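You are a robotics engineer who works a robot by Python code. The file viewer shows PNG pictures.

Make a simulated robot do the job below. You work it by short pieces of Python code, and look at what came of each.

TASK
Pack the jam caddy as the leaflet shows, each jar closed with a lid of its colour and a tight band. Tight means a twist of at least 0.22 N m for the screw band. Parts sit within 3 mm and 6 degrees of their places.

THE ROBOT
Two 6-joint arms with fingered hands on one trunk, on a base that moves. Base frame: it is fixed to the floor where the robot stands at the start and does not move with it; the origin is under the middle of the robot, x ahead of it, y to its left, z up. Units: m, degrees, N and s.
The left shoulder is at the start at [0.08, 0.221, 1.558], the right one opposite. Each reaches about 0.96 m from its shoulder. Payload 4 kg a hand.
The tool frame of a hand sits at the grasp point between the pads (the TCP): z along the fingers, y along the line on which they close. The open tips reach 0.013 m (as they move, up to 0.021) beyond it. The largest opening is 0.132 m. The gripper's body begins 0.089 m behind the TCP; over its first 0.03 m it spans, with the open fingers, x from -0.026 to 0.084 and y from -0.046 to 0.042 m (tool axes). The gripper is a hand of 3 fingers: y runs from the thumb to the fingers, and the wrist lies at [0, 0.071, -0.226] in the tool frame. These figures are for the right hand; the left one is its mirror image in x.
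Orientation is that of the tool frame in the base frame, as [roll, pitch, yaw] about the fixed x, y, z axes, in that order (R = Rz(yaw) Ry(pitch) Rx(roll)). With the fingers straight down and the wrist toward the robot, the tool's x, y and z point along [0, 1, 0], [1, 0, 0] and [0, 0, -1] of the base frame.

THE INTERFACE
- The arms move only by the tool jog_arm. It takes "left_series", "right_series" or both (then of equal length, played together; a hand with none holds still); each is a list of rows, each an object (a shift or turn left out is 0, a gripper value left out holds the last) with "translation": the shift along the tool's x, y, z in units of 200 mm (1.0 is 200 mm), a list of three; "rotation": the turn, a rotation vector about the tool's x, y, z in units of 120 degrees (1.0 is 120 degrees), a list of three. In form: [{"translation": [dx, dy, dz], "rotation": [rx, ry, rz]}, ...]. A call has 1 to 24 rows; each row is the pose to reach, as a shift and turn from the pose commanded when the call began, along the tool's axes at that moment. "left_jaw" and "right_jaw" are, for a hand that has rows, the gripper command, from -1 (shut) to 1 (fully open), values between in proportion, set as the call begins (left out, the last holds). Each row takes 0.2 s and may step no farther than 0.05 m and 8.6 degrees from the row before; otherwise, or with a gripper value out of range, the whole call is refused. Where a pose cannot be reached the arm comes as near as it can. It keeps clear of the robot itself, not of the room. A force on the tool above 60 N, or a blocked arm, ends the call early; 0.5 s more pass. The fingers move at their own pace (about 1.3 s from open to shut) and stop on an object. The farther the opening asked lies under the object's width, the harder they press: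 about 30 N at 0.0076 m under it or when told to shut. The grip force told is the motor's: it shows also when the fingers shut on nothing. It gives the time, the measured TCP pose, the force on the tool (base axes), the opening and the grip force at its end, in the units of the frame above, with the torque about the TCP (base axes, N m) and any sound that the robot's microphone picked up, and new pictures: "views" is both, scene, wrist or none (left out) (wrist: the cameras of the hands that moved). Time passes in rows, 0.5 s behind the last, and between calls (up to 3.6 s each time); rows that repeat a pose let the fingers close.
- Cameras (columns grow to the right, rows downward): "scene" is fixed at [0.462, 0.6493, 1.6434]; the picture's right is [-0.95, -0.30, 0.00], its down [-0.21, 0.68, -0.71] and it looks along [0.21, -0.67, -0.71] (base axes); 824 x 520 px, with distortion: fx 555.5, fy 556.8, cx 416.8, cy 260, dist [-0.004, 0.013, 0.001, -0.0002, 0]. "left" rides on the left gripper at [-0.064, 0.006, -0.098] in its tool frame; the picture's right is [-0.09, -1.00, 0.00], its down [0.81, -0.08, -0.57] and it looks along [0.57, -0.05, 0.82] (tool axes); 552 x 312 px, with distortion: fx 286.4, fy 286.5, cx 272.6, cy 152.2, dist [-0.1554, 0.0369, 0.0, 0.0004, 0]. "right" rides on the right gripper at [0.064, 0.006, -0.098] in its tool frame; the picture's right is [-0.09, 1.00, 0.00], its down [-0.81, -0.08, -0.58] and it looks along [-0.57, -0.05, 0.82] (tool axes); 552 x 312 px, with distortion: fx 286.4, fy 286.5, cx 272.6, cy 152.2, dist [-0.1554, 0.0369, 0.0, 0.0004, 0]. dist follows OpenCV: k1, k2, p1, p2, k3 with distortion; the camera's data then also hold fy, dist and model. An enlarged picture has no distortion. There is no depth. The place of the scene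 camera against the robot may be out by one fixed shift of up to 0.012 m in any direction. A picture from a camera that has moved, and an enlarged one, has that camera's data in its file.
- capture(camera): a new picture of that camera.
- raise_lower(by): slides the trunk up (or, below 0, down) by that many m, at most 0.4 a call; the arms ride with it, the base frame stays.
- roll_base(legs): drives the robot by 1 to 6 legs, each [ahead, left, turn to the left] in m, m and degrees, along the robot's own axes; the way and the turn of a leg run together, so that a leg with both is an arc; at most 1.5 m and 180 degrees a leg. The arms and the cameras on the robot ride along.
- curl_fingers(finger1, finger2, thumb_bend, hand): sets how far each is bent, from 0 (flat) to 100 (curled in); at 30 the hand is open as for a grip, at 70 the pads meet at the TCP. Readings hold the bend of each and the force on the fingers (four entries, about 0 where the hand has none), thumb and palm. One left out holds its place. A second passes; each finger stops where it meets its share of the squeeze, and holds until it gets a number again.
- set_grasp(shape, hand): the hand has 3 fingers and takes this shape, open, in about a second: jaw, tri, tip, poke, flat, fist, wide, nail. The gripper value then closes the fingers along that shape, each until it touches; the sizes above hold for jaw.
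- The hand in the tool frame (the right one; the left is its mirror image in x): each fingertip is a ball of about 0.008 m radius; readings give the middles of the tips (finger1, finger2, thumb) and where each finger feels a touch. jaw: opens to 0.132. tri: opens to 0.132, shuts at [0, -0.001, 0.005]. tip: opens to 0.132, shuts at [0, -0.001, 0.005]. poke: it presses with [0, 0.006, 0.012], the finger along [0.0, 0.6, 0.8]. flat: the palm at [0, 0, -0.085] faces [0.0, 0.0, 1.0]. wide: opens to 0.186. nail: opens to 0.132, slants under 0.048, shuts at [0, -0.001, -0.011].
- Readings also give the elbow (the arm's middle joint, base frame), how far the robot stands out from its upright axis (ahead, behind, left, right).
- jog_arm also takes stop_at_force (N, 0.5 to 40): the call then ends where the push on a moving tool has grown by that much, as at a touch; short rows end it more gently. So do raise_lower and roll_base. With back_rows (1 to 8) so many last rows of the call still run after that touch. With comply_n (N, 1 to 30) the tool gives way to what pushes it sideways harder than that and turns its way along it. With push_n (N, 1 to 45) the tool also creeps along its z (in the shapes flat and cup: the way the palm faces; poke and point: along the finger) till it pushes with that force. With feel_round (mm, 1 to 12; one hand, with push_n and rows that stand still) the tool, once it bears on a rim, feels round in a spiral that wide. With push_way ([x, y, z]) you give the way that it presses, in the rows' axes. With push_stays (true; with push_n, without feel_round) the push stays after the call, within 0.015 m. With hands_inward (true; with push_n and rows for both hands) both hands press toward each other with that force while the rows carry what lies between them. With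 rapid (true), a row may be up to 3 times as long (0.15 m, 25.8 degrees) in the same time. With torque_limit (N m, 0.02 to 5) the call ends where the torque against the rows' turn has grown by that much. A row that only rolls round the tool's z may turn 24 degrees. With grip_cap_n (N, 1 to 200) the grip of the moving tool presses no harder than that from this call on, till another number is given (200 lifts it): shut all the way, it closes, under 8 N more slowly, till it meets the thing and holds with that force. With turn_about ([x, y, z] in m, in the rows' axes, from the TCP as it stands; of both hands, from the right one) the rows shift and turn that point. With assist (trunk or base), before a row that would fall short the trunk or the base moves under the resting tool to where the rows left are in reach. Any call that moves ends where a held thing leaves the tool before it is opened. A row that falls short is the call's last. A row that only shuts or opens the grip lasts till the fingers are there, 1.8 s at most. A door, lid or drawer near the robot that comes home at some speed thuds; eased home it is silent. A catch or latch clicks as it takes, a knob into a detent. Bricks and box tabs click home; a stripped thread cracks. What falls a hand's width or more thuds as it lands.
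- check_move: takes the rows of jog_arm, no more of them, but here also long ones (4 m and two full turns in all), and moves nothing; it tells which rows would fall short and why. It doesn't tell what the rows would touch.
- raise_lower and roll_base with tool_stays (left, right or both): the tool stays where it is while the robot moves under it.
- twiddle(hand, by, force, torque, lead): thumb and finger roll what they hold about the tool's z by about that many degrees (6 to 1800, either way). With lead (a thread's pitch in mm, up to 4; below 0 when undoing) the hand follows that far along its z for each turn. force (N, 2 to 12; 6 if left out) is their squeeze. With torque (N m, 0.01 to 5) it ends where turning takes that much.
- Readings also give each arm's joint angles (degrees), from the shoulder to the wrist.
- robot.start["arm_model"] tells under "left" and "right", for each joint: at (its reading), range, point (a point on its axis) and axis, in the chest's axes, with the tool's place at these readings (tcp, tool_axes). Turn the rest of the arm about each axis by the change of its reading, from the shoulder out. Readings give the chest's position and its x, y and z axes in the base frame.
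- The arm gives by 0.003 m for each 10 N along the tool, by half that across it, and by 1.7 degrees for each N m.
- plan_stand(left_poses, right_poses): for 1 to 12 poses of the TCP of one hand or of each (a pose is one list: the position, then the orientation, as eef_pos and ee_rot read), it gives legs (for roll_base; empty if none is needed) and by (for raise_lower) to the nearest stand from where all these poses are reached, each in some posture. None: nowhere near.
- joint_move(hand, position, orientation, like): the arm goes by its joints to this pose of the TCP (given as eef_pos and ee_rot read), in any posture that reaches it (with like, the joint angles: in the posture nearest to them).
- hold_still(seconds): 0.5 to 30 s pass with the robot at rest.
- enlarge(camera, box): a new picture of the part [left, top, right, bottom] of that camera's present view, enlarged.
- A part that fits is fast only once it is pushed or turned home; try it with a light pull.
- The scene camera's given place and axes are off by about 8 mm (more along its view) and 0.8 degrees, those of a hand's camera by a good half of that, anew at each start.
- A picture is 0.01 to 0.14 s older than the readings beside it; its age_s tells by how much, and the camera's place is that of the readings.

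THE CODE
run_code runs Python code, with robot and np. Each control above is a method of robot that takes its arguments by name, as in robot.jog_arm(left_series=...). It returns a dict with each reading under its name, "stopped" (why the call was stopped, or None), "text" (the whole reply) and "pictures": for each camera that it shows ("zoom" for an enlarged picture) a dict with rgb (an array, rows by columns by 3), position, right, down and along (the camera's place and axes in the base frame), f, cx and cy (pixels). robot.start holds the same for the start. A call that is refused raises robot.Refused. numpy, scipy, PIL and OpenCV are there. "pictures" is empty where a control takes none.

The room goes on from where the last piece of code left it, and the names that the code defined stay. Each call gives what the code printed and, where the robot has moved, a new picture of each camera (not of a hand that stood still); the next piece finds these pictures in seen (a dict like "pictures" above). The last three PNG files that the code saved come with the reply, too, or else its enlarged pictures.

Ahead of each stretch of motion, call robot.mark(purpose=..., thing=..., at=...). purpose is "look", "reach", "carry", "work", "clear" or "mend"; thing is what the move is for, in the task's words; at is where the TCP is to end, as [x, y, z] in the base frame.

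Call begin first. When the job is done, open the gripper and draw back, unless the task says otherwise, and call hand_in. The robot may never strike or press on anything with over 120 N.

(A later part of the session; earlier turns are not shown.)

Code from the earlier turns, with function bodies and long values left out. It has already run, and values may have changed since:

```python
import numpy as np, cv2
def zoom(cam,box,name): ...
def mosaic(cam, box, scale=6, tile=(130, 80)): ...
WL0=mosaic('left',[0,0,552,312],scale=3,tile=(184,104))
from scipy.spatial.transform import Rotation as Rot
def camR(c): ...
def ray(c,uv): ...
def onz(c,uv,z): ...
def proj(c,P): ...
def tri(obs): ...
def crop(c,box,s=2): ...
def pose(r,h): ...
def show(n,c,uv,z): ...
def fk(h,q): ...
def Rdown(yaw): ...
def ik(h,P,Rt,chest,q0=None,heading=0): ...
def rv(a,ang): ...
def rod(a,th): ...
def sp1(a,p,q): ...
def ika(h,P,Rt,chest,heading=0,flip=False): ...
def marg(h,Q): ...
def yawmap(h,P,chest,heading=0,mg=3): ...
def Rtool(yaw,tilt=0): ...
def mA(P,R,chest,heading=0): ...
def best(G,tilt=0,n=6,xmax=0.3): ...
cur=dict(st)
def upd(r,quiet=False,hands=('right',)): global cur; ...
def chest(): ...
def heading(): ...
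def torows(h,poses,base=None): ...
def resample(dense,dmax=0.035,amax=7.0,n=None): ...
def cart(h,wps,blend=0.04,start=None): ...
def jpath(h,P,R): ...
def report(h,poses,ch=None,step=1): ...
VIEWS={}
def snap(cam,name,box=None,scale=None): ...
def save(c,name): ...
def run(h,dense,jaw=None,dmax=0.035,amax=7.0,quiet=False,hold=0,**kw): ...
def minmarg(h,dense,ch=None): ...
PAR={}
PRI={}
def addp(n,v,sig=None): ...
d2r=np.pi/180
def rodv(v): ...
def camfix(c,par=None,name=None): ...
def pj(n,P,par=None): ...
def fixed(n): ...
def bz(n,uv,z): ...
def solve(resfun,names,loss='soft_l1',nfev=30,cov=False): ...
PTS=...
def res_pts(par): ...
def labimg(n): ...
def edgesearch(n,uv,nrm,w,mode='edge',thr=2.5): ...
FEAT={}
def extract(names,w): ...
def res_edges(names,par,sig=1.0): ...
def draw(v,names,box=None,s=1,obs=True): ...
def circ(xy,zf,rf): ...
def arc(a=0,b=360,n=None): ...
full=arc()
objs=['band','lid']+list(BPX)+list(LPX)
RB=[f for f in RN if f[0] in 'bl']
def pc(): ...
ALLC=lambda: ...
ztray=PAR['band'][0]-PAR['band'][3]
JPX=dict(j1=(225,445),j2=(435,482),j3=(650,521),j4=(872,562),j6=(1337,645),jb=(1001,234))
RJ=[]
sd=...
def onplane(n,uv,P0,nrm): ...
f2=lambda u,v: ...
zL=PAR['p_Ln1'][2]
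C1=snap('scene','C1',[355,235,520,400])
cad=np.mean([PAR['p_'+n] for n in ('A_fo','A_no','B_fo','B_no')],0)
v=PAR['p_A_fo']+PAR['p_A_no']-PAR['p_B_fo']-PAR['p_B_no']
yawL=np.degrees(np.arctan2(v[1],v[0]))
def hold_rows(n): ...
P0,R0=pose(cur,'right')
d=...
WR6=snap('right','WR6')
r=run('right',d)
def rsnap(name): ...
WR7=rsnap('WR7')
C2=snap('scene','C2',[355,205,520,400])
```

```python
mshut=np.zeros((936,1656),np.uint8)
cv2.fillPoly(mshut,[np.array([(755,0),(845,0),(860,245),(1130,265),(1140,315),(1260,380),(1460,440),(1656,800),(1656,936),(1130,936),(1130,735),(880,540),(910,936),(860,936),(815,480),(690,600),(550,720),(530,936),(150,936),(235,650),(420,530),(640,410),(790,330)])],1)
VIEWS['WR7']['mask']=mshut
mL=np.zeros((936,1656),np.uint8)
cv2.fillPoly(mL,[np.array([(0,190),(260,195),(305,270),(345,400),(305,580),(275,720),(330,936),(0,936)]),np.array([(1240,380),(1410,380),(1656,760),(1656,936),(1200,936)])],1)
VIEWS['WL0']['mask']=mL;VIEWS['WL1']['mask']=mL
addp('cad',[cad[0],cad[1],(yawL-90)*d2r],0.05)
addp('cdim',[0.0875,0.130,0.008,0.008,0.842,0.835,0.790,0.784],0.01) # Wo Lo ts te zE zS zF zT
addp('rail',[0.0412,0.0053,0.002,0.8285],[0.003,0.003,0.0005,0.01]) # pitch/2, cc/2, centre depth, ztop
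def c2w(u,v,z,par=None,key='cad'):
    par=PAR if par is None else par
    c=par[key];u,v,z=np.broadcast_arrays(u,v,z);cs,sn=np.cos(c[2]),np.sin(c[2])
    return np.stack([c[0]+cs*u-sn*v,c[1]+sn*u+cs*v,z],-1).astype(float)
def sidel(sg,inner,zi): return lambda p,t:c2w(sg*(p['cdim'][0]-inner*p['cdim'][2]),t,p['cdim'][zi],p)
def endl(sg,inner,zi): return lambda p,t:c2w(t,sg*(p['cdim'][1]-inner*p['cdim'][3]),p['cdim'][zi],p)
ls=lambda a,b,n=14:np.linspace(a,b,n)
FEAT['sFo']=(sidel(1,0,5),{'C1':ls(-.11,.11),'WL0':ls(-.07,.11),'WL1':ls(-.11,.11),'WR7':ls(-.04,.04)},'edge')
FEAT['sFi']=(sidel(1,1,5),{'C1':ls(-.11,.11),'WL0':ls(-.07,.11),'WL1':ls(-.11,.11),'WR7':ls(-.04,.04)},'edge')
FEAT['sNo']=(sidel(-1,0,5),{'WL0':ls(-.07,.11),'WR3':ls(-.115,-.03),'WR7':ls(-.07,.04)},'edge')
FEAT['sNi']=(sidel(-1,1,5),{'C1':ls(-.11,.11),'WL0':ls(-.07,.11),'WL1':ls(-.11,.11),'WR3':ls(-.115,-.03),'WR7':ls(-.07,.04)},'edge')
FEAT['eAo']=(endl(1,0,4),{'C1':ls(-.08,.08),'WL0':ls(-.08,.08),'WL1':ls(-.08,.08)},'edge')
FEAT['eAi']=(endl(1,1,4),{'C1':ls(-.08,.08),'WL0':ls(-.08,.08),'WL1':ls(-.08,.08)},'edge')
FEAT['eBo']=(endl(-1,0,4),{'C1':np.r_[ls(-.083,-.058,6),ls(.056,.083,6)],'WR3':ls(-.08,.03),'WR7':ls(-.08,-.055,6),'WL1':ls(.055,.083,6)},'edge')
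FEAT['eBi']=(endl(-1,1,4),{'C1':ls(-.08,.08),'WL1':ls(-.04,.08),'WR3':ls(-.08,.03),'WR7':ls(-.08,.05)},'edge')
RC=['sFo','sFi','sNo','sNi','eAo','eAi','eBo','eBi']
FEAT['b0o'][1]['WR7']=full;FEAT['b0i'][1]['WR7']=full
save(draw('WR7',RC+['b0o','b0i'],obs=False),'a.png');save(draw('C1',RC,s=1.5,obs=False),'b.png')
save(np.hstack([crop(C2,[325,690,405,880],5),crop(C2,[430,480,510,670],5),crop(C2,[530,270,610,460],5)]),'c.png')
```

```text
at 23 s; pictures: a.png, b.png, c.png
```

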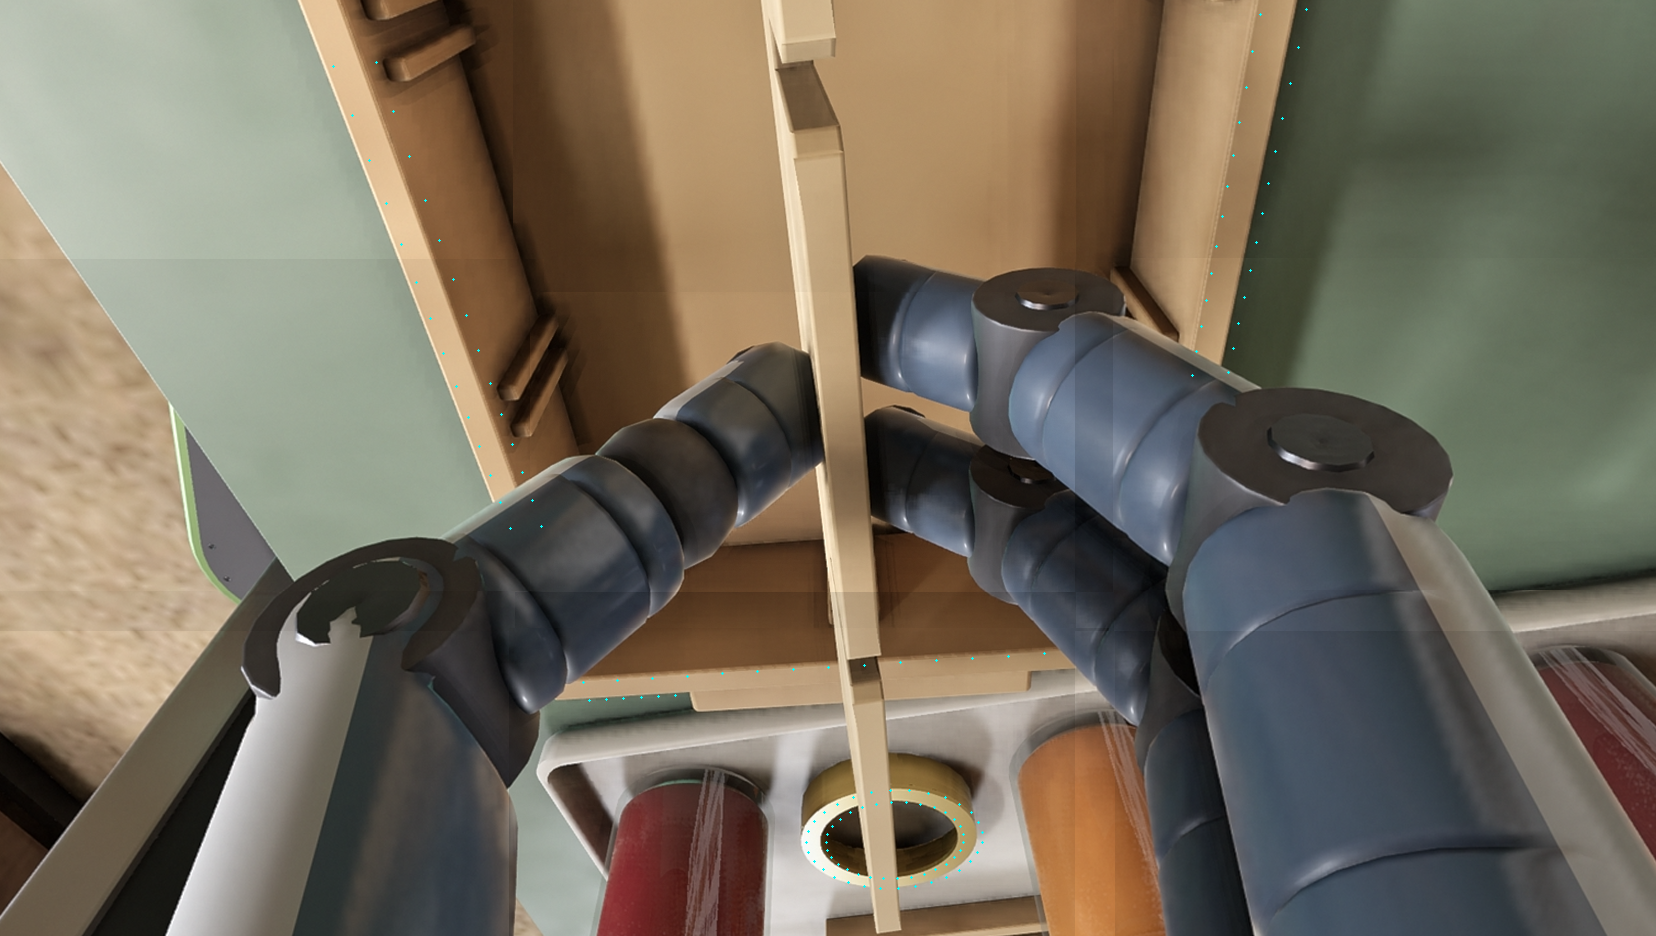

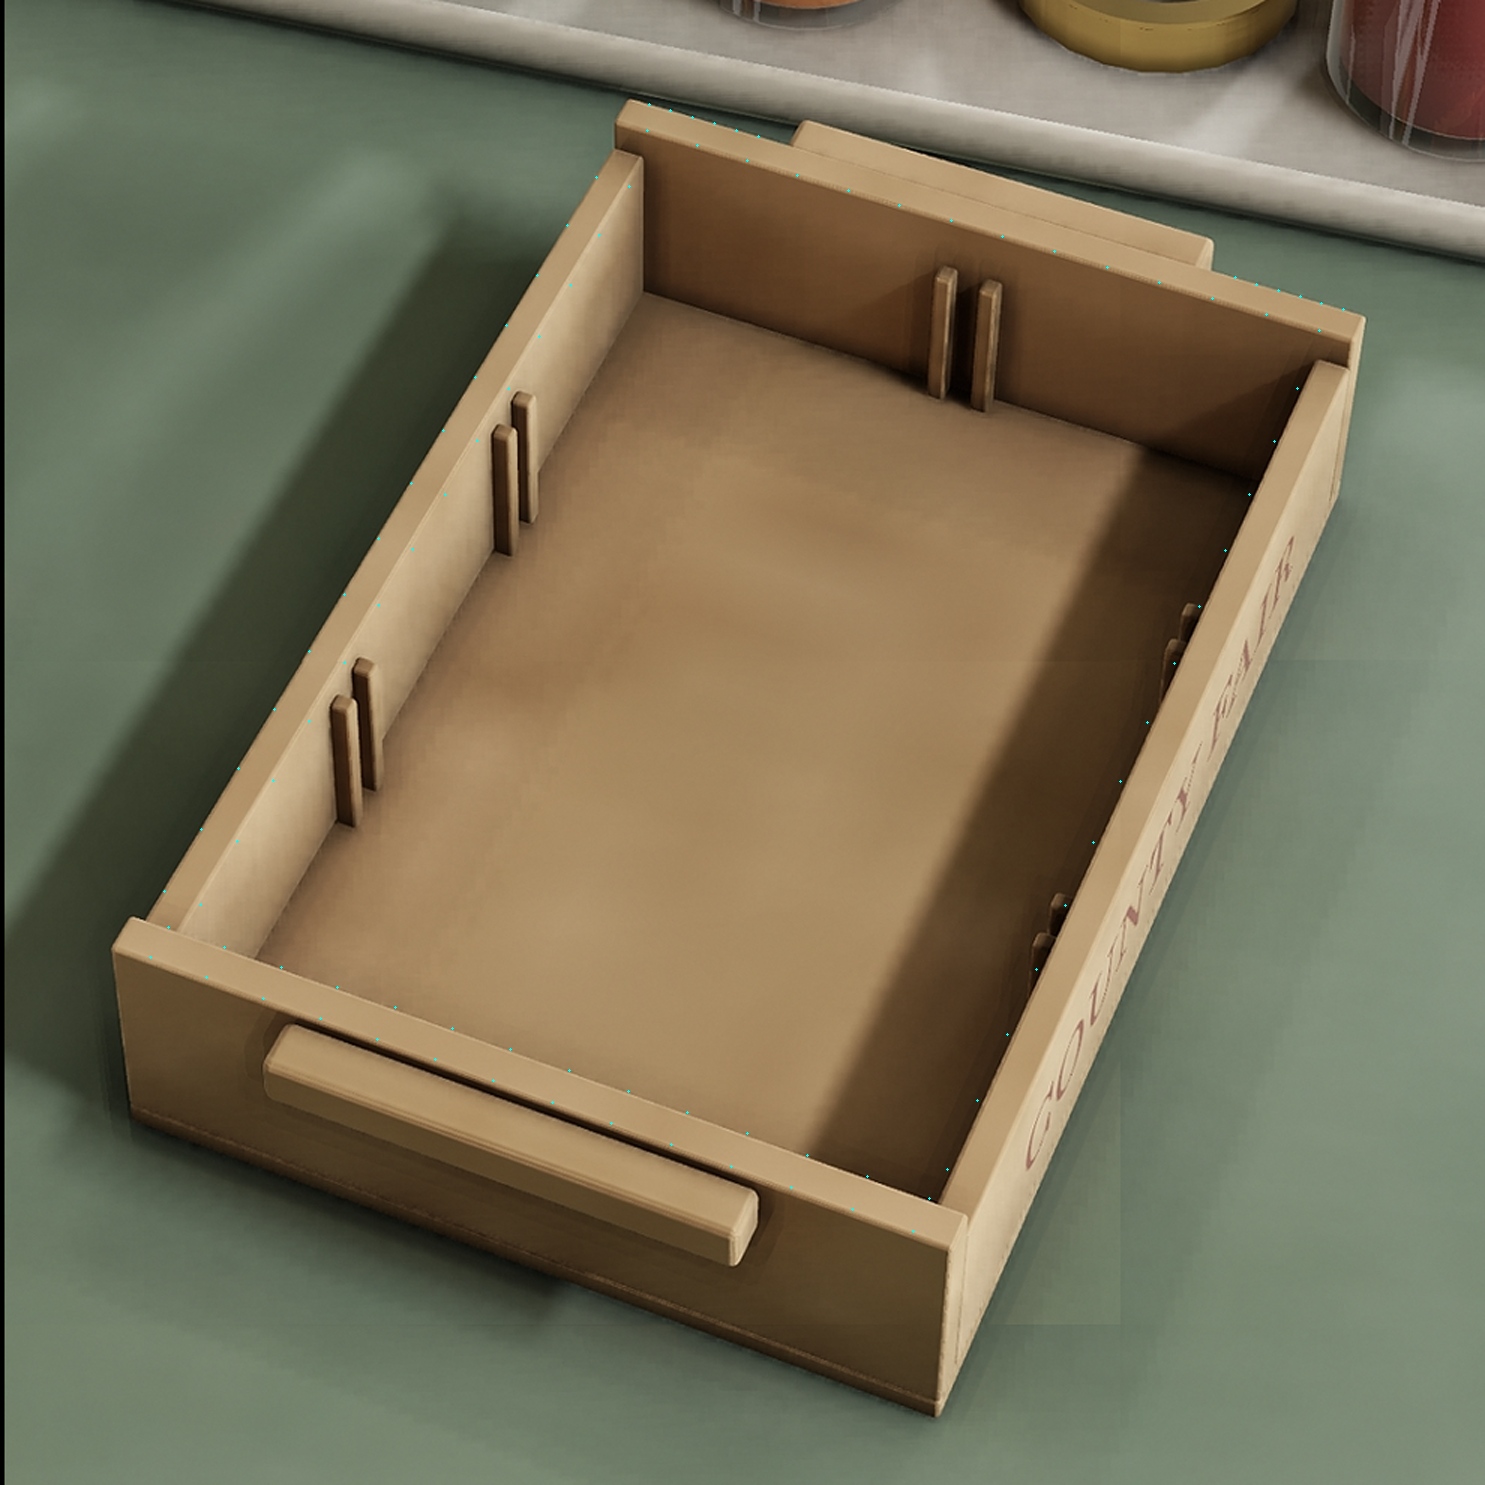

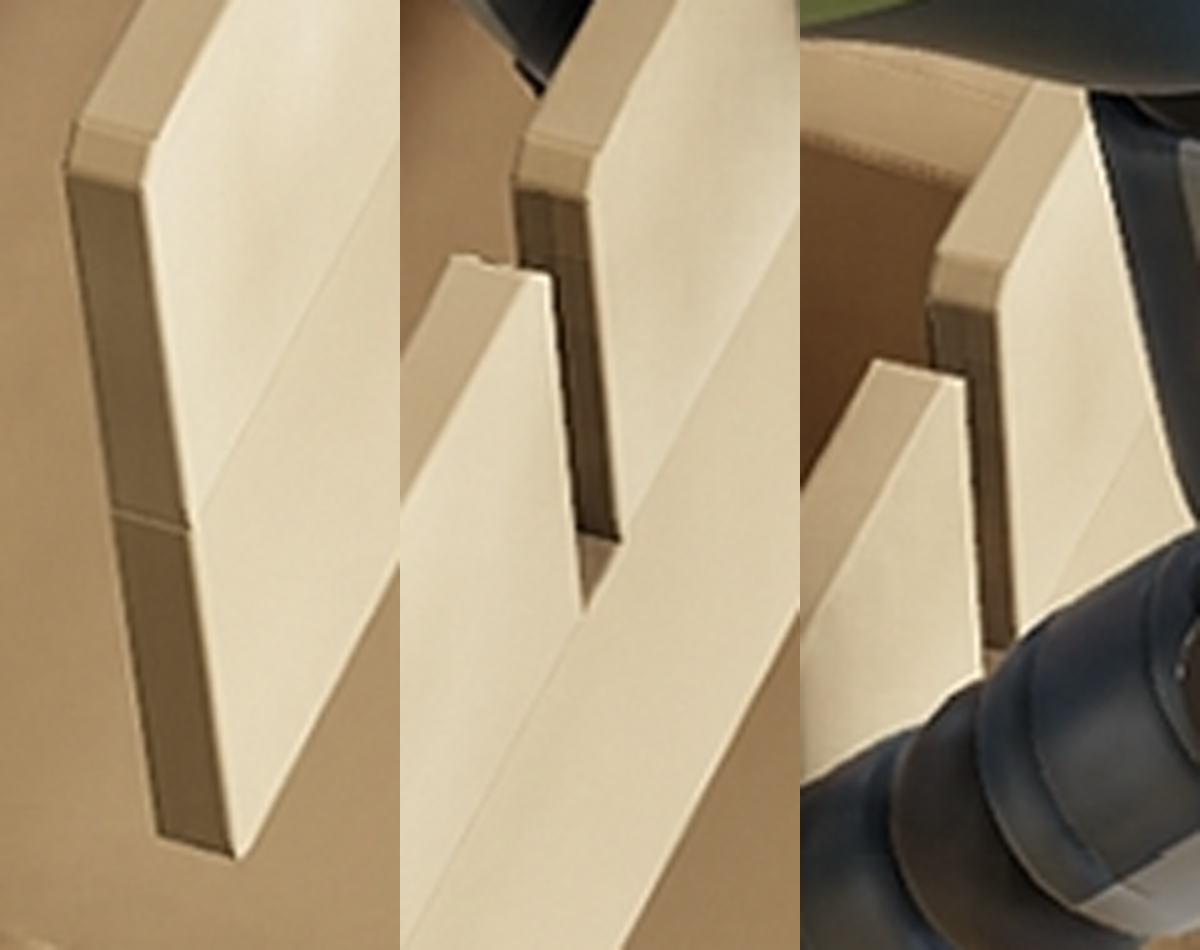

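```python
for v in VIEWS:
    if 'v_'+v in PAR: PRI['v_'+v]=(np.zeros(6),np.array([0.0006]*3+[0.08*d2r]*3))
def railp(par,k):
    r_=par['rail'];cd=par['cdim'];kind,s1,s2,s3=k
    if kind=='s': return c2w(s1*(cd[0]-cd[2]-r_[2]),s2*r_[0]+s3*r_[1],r_[3],par)
    return c2w(s3*r_[1],s1*(cd[1]-cd[3]-r_[2]),r_[3],par)
RAIL={('s',1,-1,-1):PTS['r1'],('s',1,-1,1):PTS['r2'],('s',1,1,-1):PTS['r3'],('s',1,1,1):PTS['r4'],
('s',-1,-1,-1):dict(PTS['r5'],WR7=(521,429)),('s',-1,-1,1):dict(PTS['r6'],WR7=(507,392)),('s',-1,1,-1):dict(C0=(708,599),WL0=(872,413),WR7=(396,70)),('s',-1,1,1):dict(C0=(695,625),WL0=(867,437)),
('e',-1,0,1):dict(C0=(630.7,183),WL1=(361,679)),('e',-1,0,-1):dict(C0=(660.3,191.5),WL1=(353,665)),('e',1,0,1):dict(WL0=(630.7,545.5)),('e',1,0,-1):dict(WL0=(656.7,549.5))}
CORN={'A_fo':(1,1,0),'A_fi':(1,1,1),'A_no':(-1,1,0),'A_ni':(-1,1,1),'B_fo':(1,-1,0),'B_fi':(1,-1,1),'B_no':(-1,-1,0),'B_ni':(-1,-1,1)}
def res_cad(par):
    out=[];cd=par['cdim']
    for k,o in RAIL.items():
        P=railp(par,k)
        for v,uv in o.items(): out.append((pj(v,P,par)-uv)/1.5)
    for n,(su,sv,inn) in CORN.items():
        P=c2w(su*(cd[0]-0.0002),sv*(cd[1]-inn*cd[3]),cd[4],par)
        for v,uv in PTS[n].items(): out.append((pj(v,P,par)-uv)/2.5)
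    for n,sv in (('A_nob',1),('B_nob',-1)):
        for v,uv in PTS[n].items(): out.append((pj(v,c2w(-cd[0],sv*cd[1],cd[7],par),par)-uv)/2.5)
    return np.concatenate(out)
addp('ddim',[0.1205,0.0024,0.062,0.0412,0.0031,0.0025,0.032],[0.002,0.0004,0.004,0.001,0.0005,0.0005,0.002])
def dpt(dd,k):
    nm,sa,sb=k;hl,ht,H,nc,nw,ch,nd=dd
    a,c={'endtop':(hl-ch,0),'endch':(hl,-ch),'endmid':(hl,-nd),'endbot':(hl,-H),'outtop':(nc+nw+ch,0),'outch':(nc+nw,-ch),'outbot':(nc+nw,-nd),'intop':(nc-nw-ch,0),'inch':(nc-nw,-ch),'inbot':(nc-nw,-nd)}[nm]
    return np.array([sa*a,sb*ht,c])
c1=lambda x,y:(325+(x+.5)/5-.5,690+(y+.5)/5-.5);c2=lambda x,y:(430+(x-400+.5)/5-.5,480+(y+.5)/5-.5);c3=lambda x,y:(530+(x-800+.5)/5-.5,270+(y+.5)/5-.5)
# local b=+1 is the thumb side
DO={'C2':{('endtop',1,-1):c1(79,120),('endtop',1,1):c1(155,140),('endch',1,-1):c1(65,175),('endch',1,1):c1(141,192),('endmid',1,-1):c1(113,510),('endmid',1,1):c1(190,530),('endbot',1,-1):c1(158,835),('endbot',1,1):c1(236,859),
('intop',1,-1):c2(526,138),('intop',1,1):c2(598,155),('inch',1,-1):c2(514,182),('inch',1,1):c2(588,202),('inbot',1,1):c2(622,543),('outbot',1,1):c2(585,613),('outtop',1,-1):c2(455,257),('outtop',1,1):c2(525,272),
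('outtop',-1,-1):c3(941,250),('outtop',-1,1):c3(1008,262),('outch',-1,-1):c3(930,298),('outch',-1,1):c3(997,313),('intop',-1,-1):c3(876,360),('intop',-1,1):c3(945,375)},
'WR7':{('outtop',1,1):(781,44),('outtop',1,-1):(834,39),('outch',1,1):(784,61),('outch',1,-1):(834,55),('intop',1,1):(795,158),('intop',1,-1):(844,152),('inch',1,1):(793,132),('inch',1,-1):(840,125),('intop',-1,1):(847,658),('intop',-1,-1):(879,655),('outtop',-1,1):(856,703),('outtop',-1,-1):(885,700),('endtop',-1,1):(877,933),('endtop',-1,-1):(901,931)}}
addp('dv',[0.619,0,0.92,0.14,0,0],[0.05]*3+[0.5]*3);Rdv0=rod([0,0,1],yawL*d2r)
def res_div(par):
    R=Rdv0@rodv(par['dv'][3:]);out=[]
    for v,o in DO.items():
        P=np.array([dpt(par['ddim'],k) for k in o])@R.T+par['dv'][:3]
        out.append(((pj(v,P,par)-np.array(list(o.values())))/1.2).ravel())
    return np.concatenate(out)
CV=['cam_scene','cam_left','cam_right']+['v_'+v for v in ('WL0','WL1','WR2','WR3','WR4','WR5','WR7')]
CP=['cad','cdim','rail']
sd=solve(lambda p:np.r_[res_edges(RB[:0],p),res_cad(p),res_div(p)],CP+['v_WR7','dv','ddim'],nfev=10)
for w in (6,3):
    extract(RB+RC,w);sd=solve(lambda p:np.r_[res_edges(RB,p,1.5),res_edges(RC,p,2.5),res_cad(p),res_div(p)],objs+CV+CP+['dv','ddim'],loss='cauchy',nfev=6)
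pc()
for n in CP+['dv','ddim','band','lid']: print(n,PAR[n],np.round(sd[n]*1000,2))
print(PAR['cad'][2]/d2r,PAR['dv'][3:]/d2r)
for v in ('WR2','WR3','WR4','WR5','WR7'): print(v,PAR['v_'+v][:3]*1000,PAR['v_'+v][3:]/d2r)
print(np.round(res_div(PAR),1));print(np.round(res_cad(PAR),1))
save(draw('WR7',RC+['b0o','b0i'],obs=False),'a.png')
```

```text
cam_scene [ 5.4986  2.4091 -3.0118] [-0.5012 -0.1831  0.4699] [1.8281 1.9104 2.4867] [0.0666 0.0918 0.0923]
cam_left [ 2.743   3.5001 -0.1147] [-0.1     0.3141 -0.2009] [1.0104 1.3257 1.6456] [0.1206 0.1496 0.1283]
cam_right [-2.0136  1.4852  3.3717] [-0.2358  0.3292 -0.2308] [0.7673 1.2509 1.6379] [0.0718 0.0869 0.0975]
cad [ 0.6162 -0.0025 -0.1126] [0.58 0.55 2.1 ]
cdim [0.0878 0.1308 0.007  0.0089 0.8418 0.8347 0.79   0.7841] [ 0.23  0.27  0.12  0.16  1.96  1.98 10.    2.11]
rail [0.0412 0.0054 0.0033 0.8283] [0.16 0.12 0.16 1.98]
dv [ 0.6197 -0.0005  0.919   0.0856 -0.0049  0.0041] [0.59 0.65 1.95 5.6  3.   2.25]
ddim [0.1207 0.0024 0.061  0.0414 0.0031 0.002  0.0313] [0.43 0.04 0.61 0.16 0.07 0.08 0.36]
band [0.8047 0.0365 0.0286 0.0162] [1.97 0.07 0.06 0.18]
lid [0.804  0.032  0.0254] [ 2.   20.    0.07]
-6.453632202450388 [ 4.9063 -0.2813  0.2368]
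WR2 [-0.3204  0.2248 -0.2672] [ 0.0405  0.0416 -0.0219]
WR3 [-0.1822 -0.0522  0.0775] [ 0.0208  0.0234 -0.0117]
WR4 [-0.338  -0.3947  0.2497] [-0.0317  0.0263  0.0096]
WR5 [ 0.6191  0.5433 -0.2699] [-0.0222 -0.0566  0.0123]
WR7 [ 0.3475 -0.3094  0.1245] [-0.0338 -0.0224  0.027 ]
[-0.4  0.2  0.1  0.5  0.1 -0.6  0.6  0.3  0.1 -0.2  0.1  0.2  0.3  0.1 -0.1 -0.1 -0.5 -0.8  0.1 -0.4 -0.3 -0.2 -0.1 -0.3 -0.4 -0.3 -0.9  0.5  0.  -0.1  1.
  0.6 -0.7 -0.1  0.2  0.6 -0.6 -0.6  0.3 -0.3  0.  -0.1  0.6  0.3  1.7 -0.3  0.5 -1.2  0.2  1.7  0.1  1.8  0.1 -0.1 -0.8  0.1 -1.2 -0.6 -0.7  0.5  0.9  0.4
  0.8 -0.6 -2.6  0.5 -1.4 -0.4  0.2  0.4 -0.5 -0.6]
[-0.   0.9 -1.   0.1 -1.   0.8 -0.8  1.7 -1.2  0.4 -1.3  0.4  0.3  0.6 -0.6  0.2 -1.4  0.1  0.6  0.9 -0.5  0.7 -1.6  0.3 -0.1  1.1  2.1  0.2 -1.5  2.1 -0.3
  0.5  0.7  0.5  1.  -0.2 -1.5  1.5  0.4  0.2  0.   0.3  2.2  0.2  0.5 -0.3  0.7  0.6  0.8  0.  -0.9  0.   0.1  0.2 -0.8  0.3 -0.1 -0.7 -0.6 -0.9 -0.5 -0.8
 -0.5  1.  -0.2  0.7  0.1 -0.6  0.1 -0.8 -0.7 -0.4 -0.2 -0.8 -1.3  1.4 -1.1  0.4 -0.4 -0.5 -0.8 -0.6 -0.3  0.  -1.2 -0.5  0.4 -0.3 -0.5 -0.4 -0.4  1.1 -0.1
 -0.6 -0.7 -0.1  0.5 -0.4 -1.1  0.8 -0.  -0.8 -1.2 -0.4 -0.4 -0.1  0.2  0.4  0.2 -0.2]
at 23 s; pictures: a.png
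```

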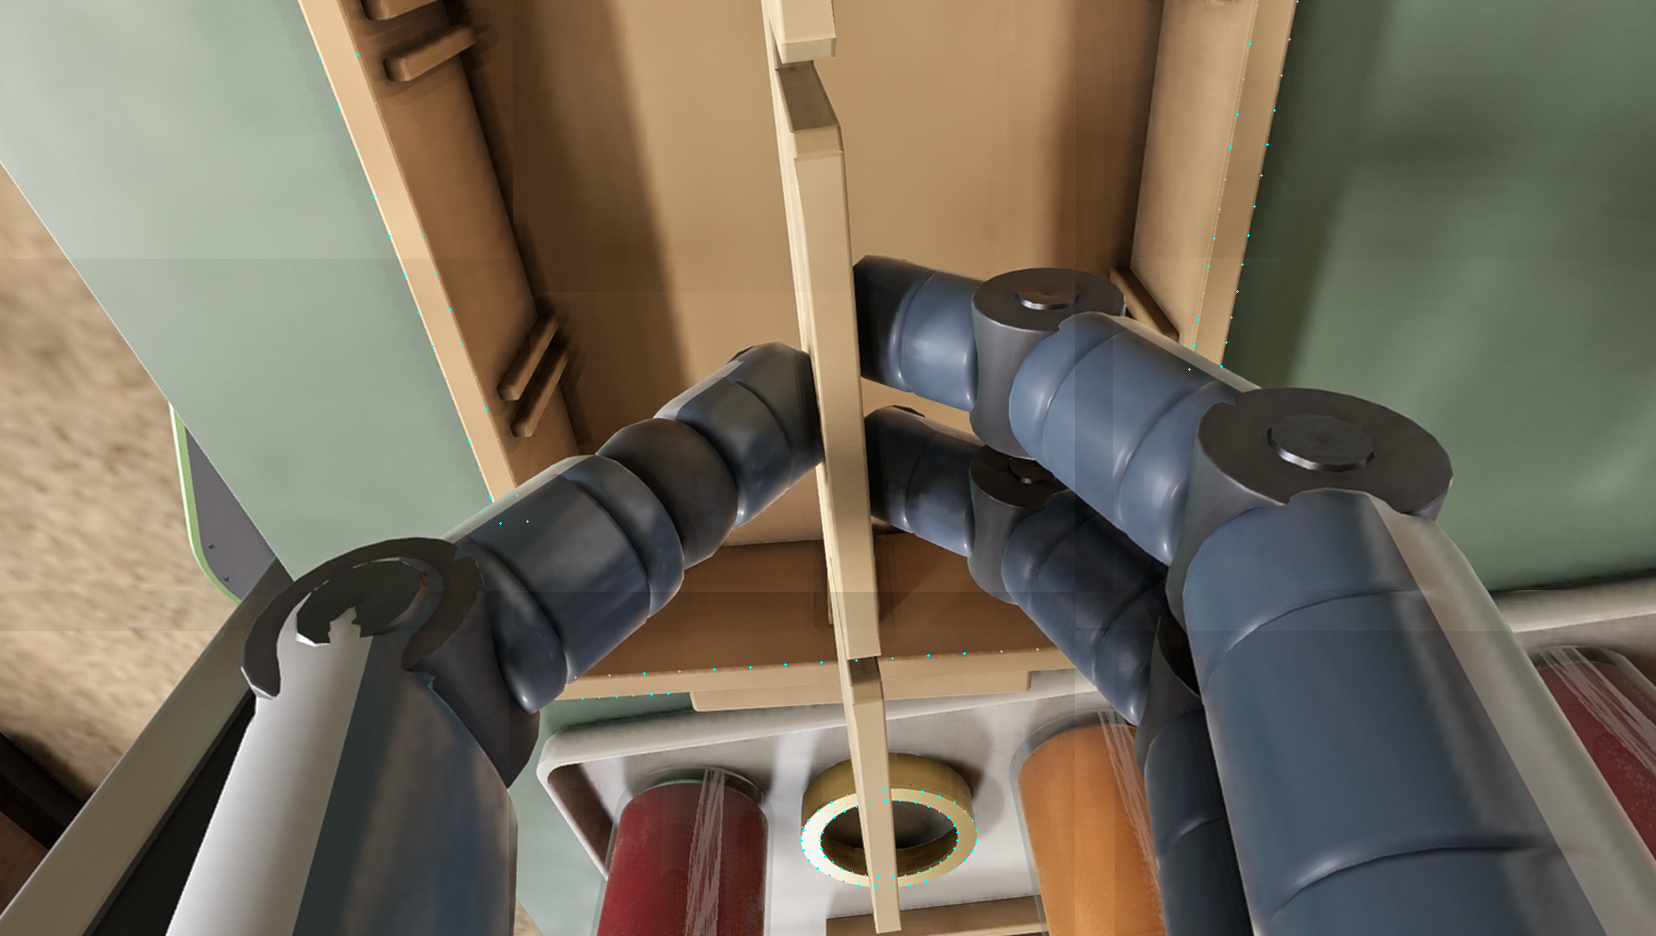

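```python
def move_for(Pd,Rd,Pt,Rt):
    P0,R0=pose(cur,'right');D=Rt@Rd.T
    return Pt+D@(P0-Pd),D@R0
Rd=Rdv0@rodv(PAR['dv'][3:]);Pd=PAR['dv'][:3].copy()
RtL=rod([0,0,1],PAR['cad'][2]+np.pi/2)
P1,R1=move_for(Pd,Rd,np.array([PAR['cad'][0],PAR['cad'][1],0.846+0.061]),RtL)
print(P1,Rot.from_matrix(R1).as_euler('xyz',degrees=True),ika('right',P1,R1,chest(),heading())[0],ika('right',P1-[0,0,0.057],R1,chest(),heading())[0])
robot.mark(purpose='carry',thing='long divider',at=[float(P1[0]),float(P1[1]),0.84])
r=run('right',cart('right',[(P1,R1)]),dmax=0.008,amax=2)
WR8=rsnap('WR8');VIEWS['WR8']['mask']=mshut;C3=snap('scene','C3',[355,205,520,400])
# predicted divider from the hand's motion
Pa,Ra=WR7['tool'];Pb,Rb=WR8['tool'];D=Rb@Ra.T;Pd2=Pb+D@(Pd-Pa);Rd2=D@Rd
print(Pd2,np.degrees(Rot.from_matrix(RtL.T@Rd2).as_rotvec()))
def drawdiv(v,P,R,dd,im=None,keys=None):
    im=VIEWS[v]['rgb'].copy() if im is None else im
    for nm in keys or ('endtop','endch','endmid','endbot','outtop','intop','inbot','outbot'):
        for sa in(1,-1):
            for sb in(1,-1):
                u=pj(v,R@dpt(dd,(nm,sa,sb))+P);cv2.circle(im,(int(round(u[0])),int(round(u[1]))),1,(255,0,255),-1)
    return im
save(drawdiv('C3',Pd2,Rd2,PAR['ddim'])[250:950,250:750].repeat(2,0).repeat(2,1),'a.png');save(WR8,'b.png')
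```

```text
[ 0.6153 -0.0021  0.8967] [174.9927   0.1629  83.2104] [  10.2902   36.5728    0.       57.052    31.4174 -110.9987   65.1335] [  10.2835   38.5405    0.       43.9848   29.7704 -101.4326   59.2613]
t 24.0 stop None
  right [0.6142, -0.0041, 0.8956] [174.7, 0.1, 83.4] F [-0.4, -0.4, -0.7] T [0.02, 0.01, 0.0] w 0.002 g 29.8 q [9.8, 35.7, 0.0, 59.2, 31.3, -111.6, 65.7]
[ 0.615  -0.0045  0.9059] [-0.2929 -0.0617  0.1903]
at 24 s; pictures: scene, right, a.png, b.png
```

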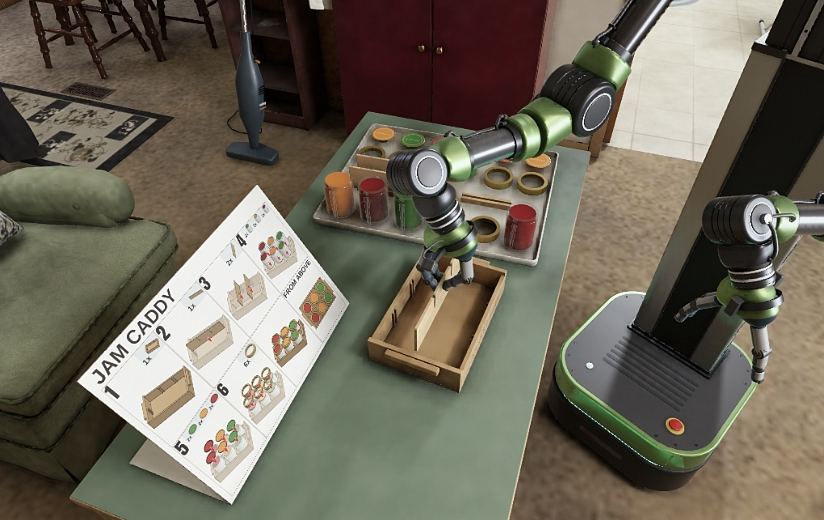

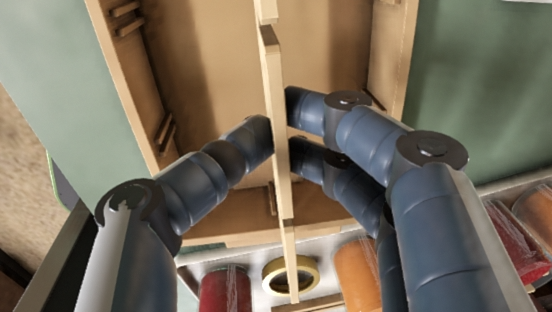

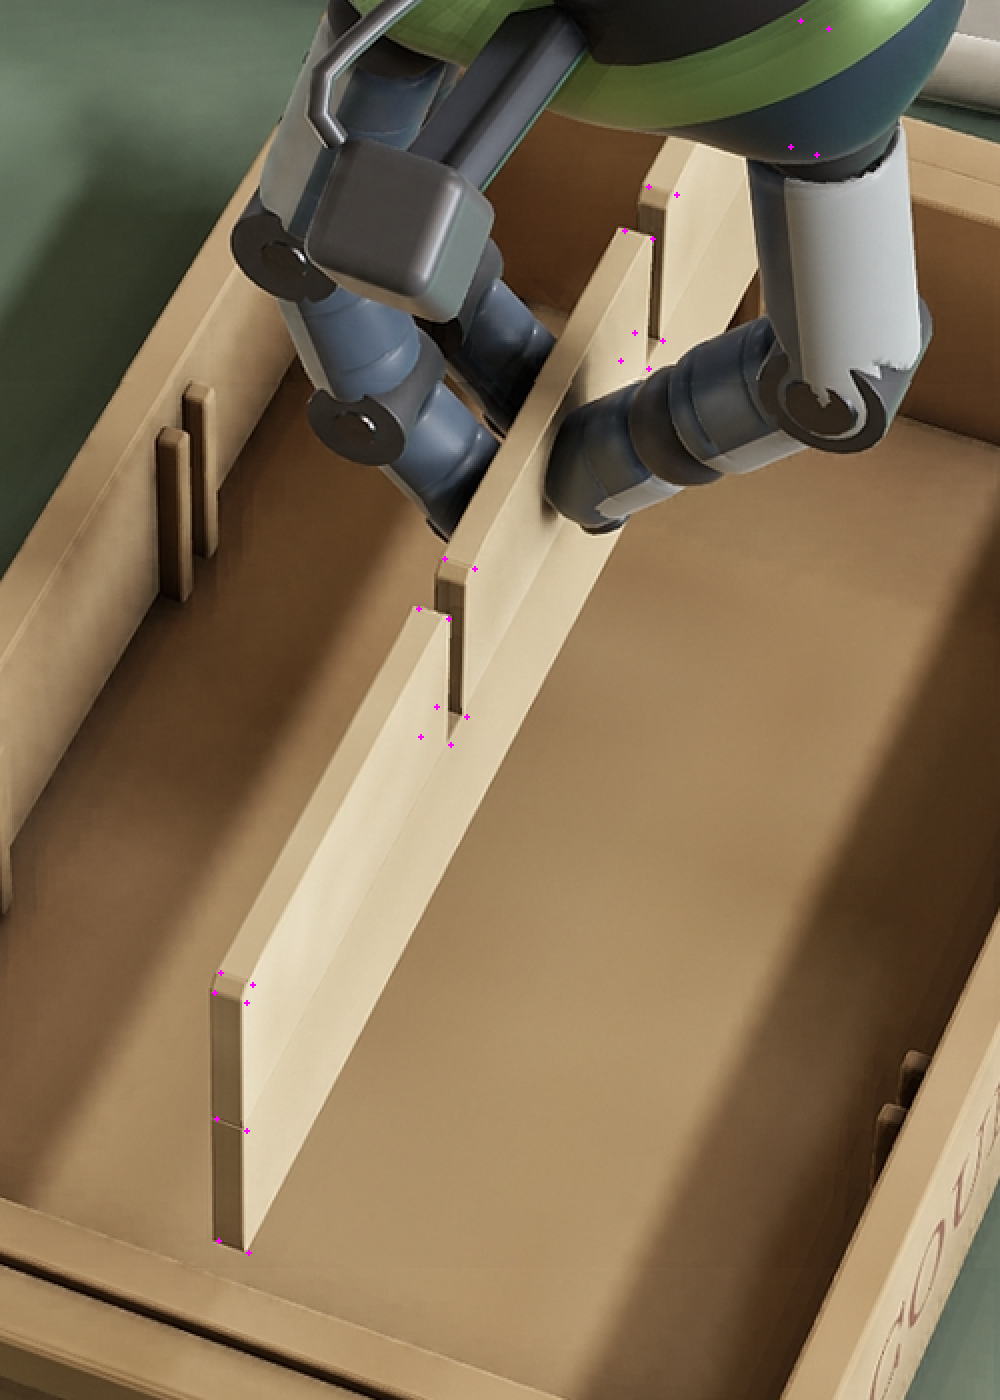

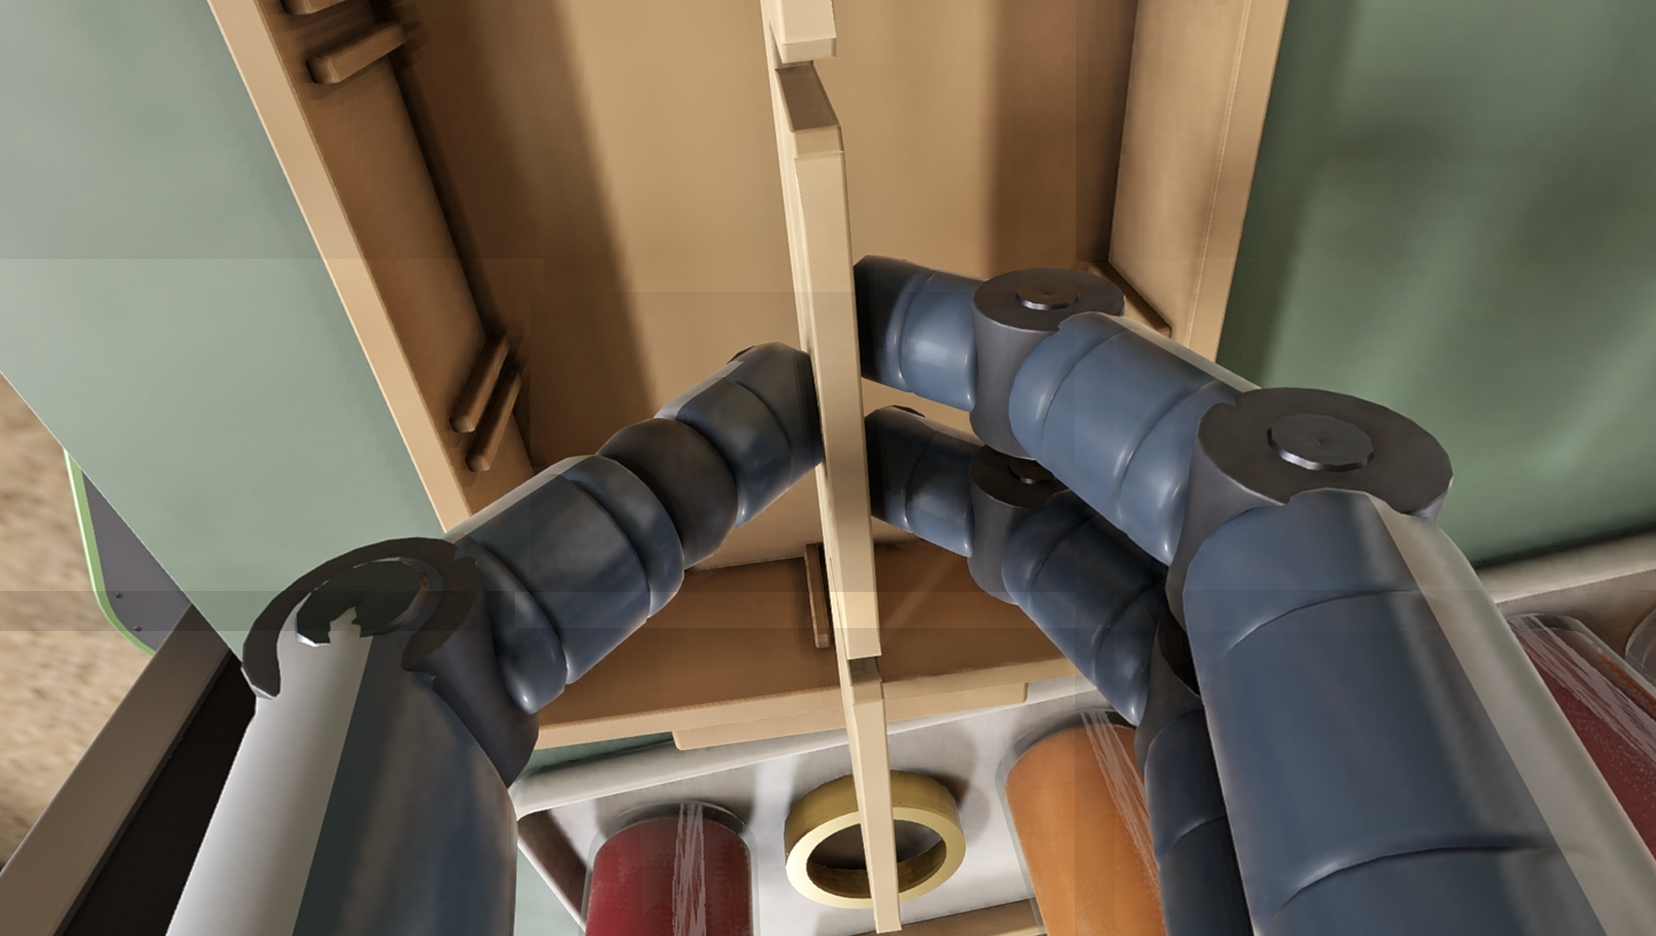

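```python
for v in VIEWS:
    c=VIEWS[v]
    if c['cam']=='right':
        P,R=c['tool'];print(v,R.T@(c['position']-P)*1000,np.degrees(Rot.from_matrix(R.T@camR(c)).as_euler('xyz')))
r=robot.capture(camera='right');print(r.keys());print(r['text'])
```

```text
WR0 [ 63.2715   5.0286 -98.1986] [-35.1554  -0.0571  95.3157]
WR1 [ 65.1664   7.6288 -98.5868] [-35.0871   0.1122  95.4378]
WR2 [ 65.5463   5.9495 -99.6798] [-35.2349   0.1508  95.2212]
WR3 [ 64.6644   6.6198 -98.8886] [-35.1166  -0.1696  95.2371]
WR4 [ 65.9905   5.0297 -98.1   ] [-35.0948  -0.0621  95.42  ]
WR5 [ 63.6853   6.5722 -99.5247] [-35.0835  -0.0303  95.4379]
WR6 [ 63.686    6.5719 -99.4247] [-35.0529   0.0144  95.452 ]
WR7 [ 63.6614   5.3164 -97.7799] [-35.0467  -0.026   95.3516]
WR8 [ 64.7801   5.8635 -98.794 ] [-35.0528   0.0646  95.2022]
dict_keys(['stopped', 'text', 'taken', 'pictures'])
taken
at 24 s; pictures: none, as the robot has not moved
```

```python
CT=np.array([0.0645,0.006,-0.0987]);RCT=Rot.from_matrix(np.array([VIEWS[v]['tool'][1].T@camR(VIEWS[v]) for v in VIEWS if VIEWS[v]['cam']=='right'])).mean().as_matrix()
def recentre(v):
    # prior of the view error: half way to the pose that the TCP reading implies
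    c=VIEWS[v];P,R=c['tool']
    mu=np.r_[0.5*(P+R@CT-c['position']),0.5*Rot.from_matrix(R@RCT@camR(c).T).as_rotvec()]
    PRI['v_'+v]=(mu,np.array([0.00045]*3+[0.05*d2r]*3));return mu
def toolof(v):
    c=VIEWS[v];e=PAR['v_'+v];R=rodv(e[3:])@camR(c)@RCT.T
    return c['position']+e[:3]-R@CT,R
for v in VIEWS:
    if VIEWS[v]['cam']=='right' and 'v_'+v in PAR: recentre(v)
for f in RC+['b0o','b0i']:
    if 'WR7' in FEAT[f][1]: FEAT[f][1]['WR8']=FEAT[f][1]['WR7']
RAIL[('s',-1,-1,-1)]['WR8']=(479,461);RAIL[('s',-1,-1,1)]['WR8']=(461,421);RAIL[('s',-1,1,-1)]['WR8']=(321,72);RAIL[('e',-1,0,-1)]['WR8']=(822,641)
CV.append('v_WR8')
for w in (8,3):
    extract(RB+RC,w);sd=solve(lambda p:np.r_[res_edges(RB,p,1.5),res_edges(RC,p,2.0),res_cad(p),res_div(p)],objs+CV+CP+['dv','ddim'],loss='cauchy',nfev=6)
pc()
for n in CP+['dv','ddim','band','lid']: print(n,PAR[n],np.round(sd[n]*1000,2))
for v in ('WR2','WR3','WR4','WR5','WR7','WR8'): print(v,PAR['v_'+v][:3]*1000,PRI['v_'+v][0][:3]*1000,PAR['v_'+v][3:]/d2r,PRI['v_'+v][0][3:]/d2r)
Pa,Ra=toolof('WR7');Pb,Rb=toolof('WR8')
print('moved',Pb-Pa,'commanded',P1-WR7['tool'][0],np.degrees(Rot.from_matrix(Rb@Ra.T).as_rotvec()),np.degrees(Rot.from_matrix(R1@WR7['tool'][1].T).as_rotvec()))
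Rd=Rdv0@rodv(PAR['dv'][3:]);Pd=PAR['dv'][:3].copy();HELD=(Ra.T@(Pd-Pa),Ra.T@Rd);print(HELD[0])
RtL=rod([0,0,1],PAR['cad'][2]+np.pi/2)
Pd2=Pb+Rb@HELD[0];Rd2=Rb@HELD[1]
def w2c(P,key='cad'):
    c=PAR[key];d=np.array(P)-[c[0],c[1],0];return d@rod([0,0,1],c[2])
for sa in(1,-1): print(sa,w2c(Pd2+Rd2@np.array([sa*PAR['ddim'][0],0,-0.061]))*1000,w2c(Pd2+Rd2@np.array([sa*PAR['ddim'][0],0,0]))*1000)
save(drawdiv('C3',Pd2,Rd2,PAR['ddim'])[450:900,320:620].repeat(3,0).repeat(3,1),'a.png');save(draw('WR8',RC+['b0o','b0i'],obs=False),'b.png')
```

```text
cam_scene [ 4.5709  2.1967 -4.0027] [-0.5259 -0.1271  0.522 ] [1.6657 1.7854 2.2478] [0.059  0.0809 0.0814]
cam_left [2.8951 3.1738 0.0235] [-0.1008  0.3066 -0.1528] [0.9036 1.2396 1.5911] [0.1085 0.1354 0.1152]
cam_right [-1.6993  1.5891  3.9194] [-0.2341  0.2726 -0.1702] [0.6417 1.1722 1.5288] [0.0507 0.0733 0.0816]
cad [ 0.6162 -0.0025 -0.1137] [0.51 0.47 1.8 ]
cdim [0.0879 0.131  0.0069 0.009  0.8412 0.8342 0.79   0.7835] [ 0.2   0.23  0.08  0.13  1.87  1.88 10.    2.02]
rail [0.0412 0.0054 0.0033 0.8277] [0.15 0.12 0.15 1.89]
dv [ 0.6196 -0.0006  0.9185  0.0859 -0.0047  0.0026] [0.53 0.56 1.87 5.59 2.93 2.  ]
ddim [0.1208 0.0024 0.0611 0.0415 0.0031 0.002  0.0314] [0.41 0.04 0.6  0.15 0.07 0.08 0.35]
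band [0.8041 0.0366 0.0286 0.0162] [1.88 0.06 0.05 0.18]
lid [0.8034 0.032  0.0254] [ 1.9  20.    0.06]
WR2 [-0.2507 -0.2756 -0.6235] [-0.2415 -0.4649 -0.4898] [ 0.1167  0.0277 -0.0537] [ 0.0979  0.0228 -0.0599]
WR3 [-0.3286  0.2376  0.1889] [-0.0713  0.3124 -0.0948] [-0.0514  0.028  -0.0024] [-0.0848  0.0038 -0.0523]
WR4 [-0.6176 -0.5405  0.269 ] [-0.7601 -0.4615  0.3   ] [-0.0423  0.0023  0.0224] [-0.0302  0.0078  0.0391]
WR5 [ 0.5792  0.4666 -0.4383] [ 0.4035  0.2861 -0.4162] [-0.0337 -0.0074  0.0304] [-0.0137  0.0111  0.0482]
WR7 [0.2444 0.133  0.1566] [0.3862 0.3772 0.4614] [-0.0263 -0.0147  0.0186] [-0.0301 -0.0068  0.0049]
WR8 [ 0.2309 -0.209   0.1298] [ 0.0557 -0.1475 -0.0402] [-0.0303  0.0295 -0.104 ] [-0.0113  0.036  -0.0716]
moved [-0.0029 -0.0035 -0.0122] commanded [-0.0026 -0.0021 -0.0121] [-0.8312 -5.185  -0.071 ] [-0.8288 -4.844  -0.2867]
[ 0.0002  0.0023 -0.0105]
1 [ -0.3346 119.4033 845.4999] [ -0.6816 119.3853 906.4989]
-1 [   0.4724 -122.239   845.4332] [   0.1254 -122.257   906.4323]
at 24 s; pictures: a.png, b.png
```

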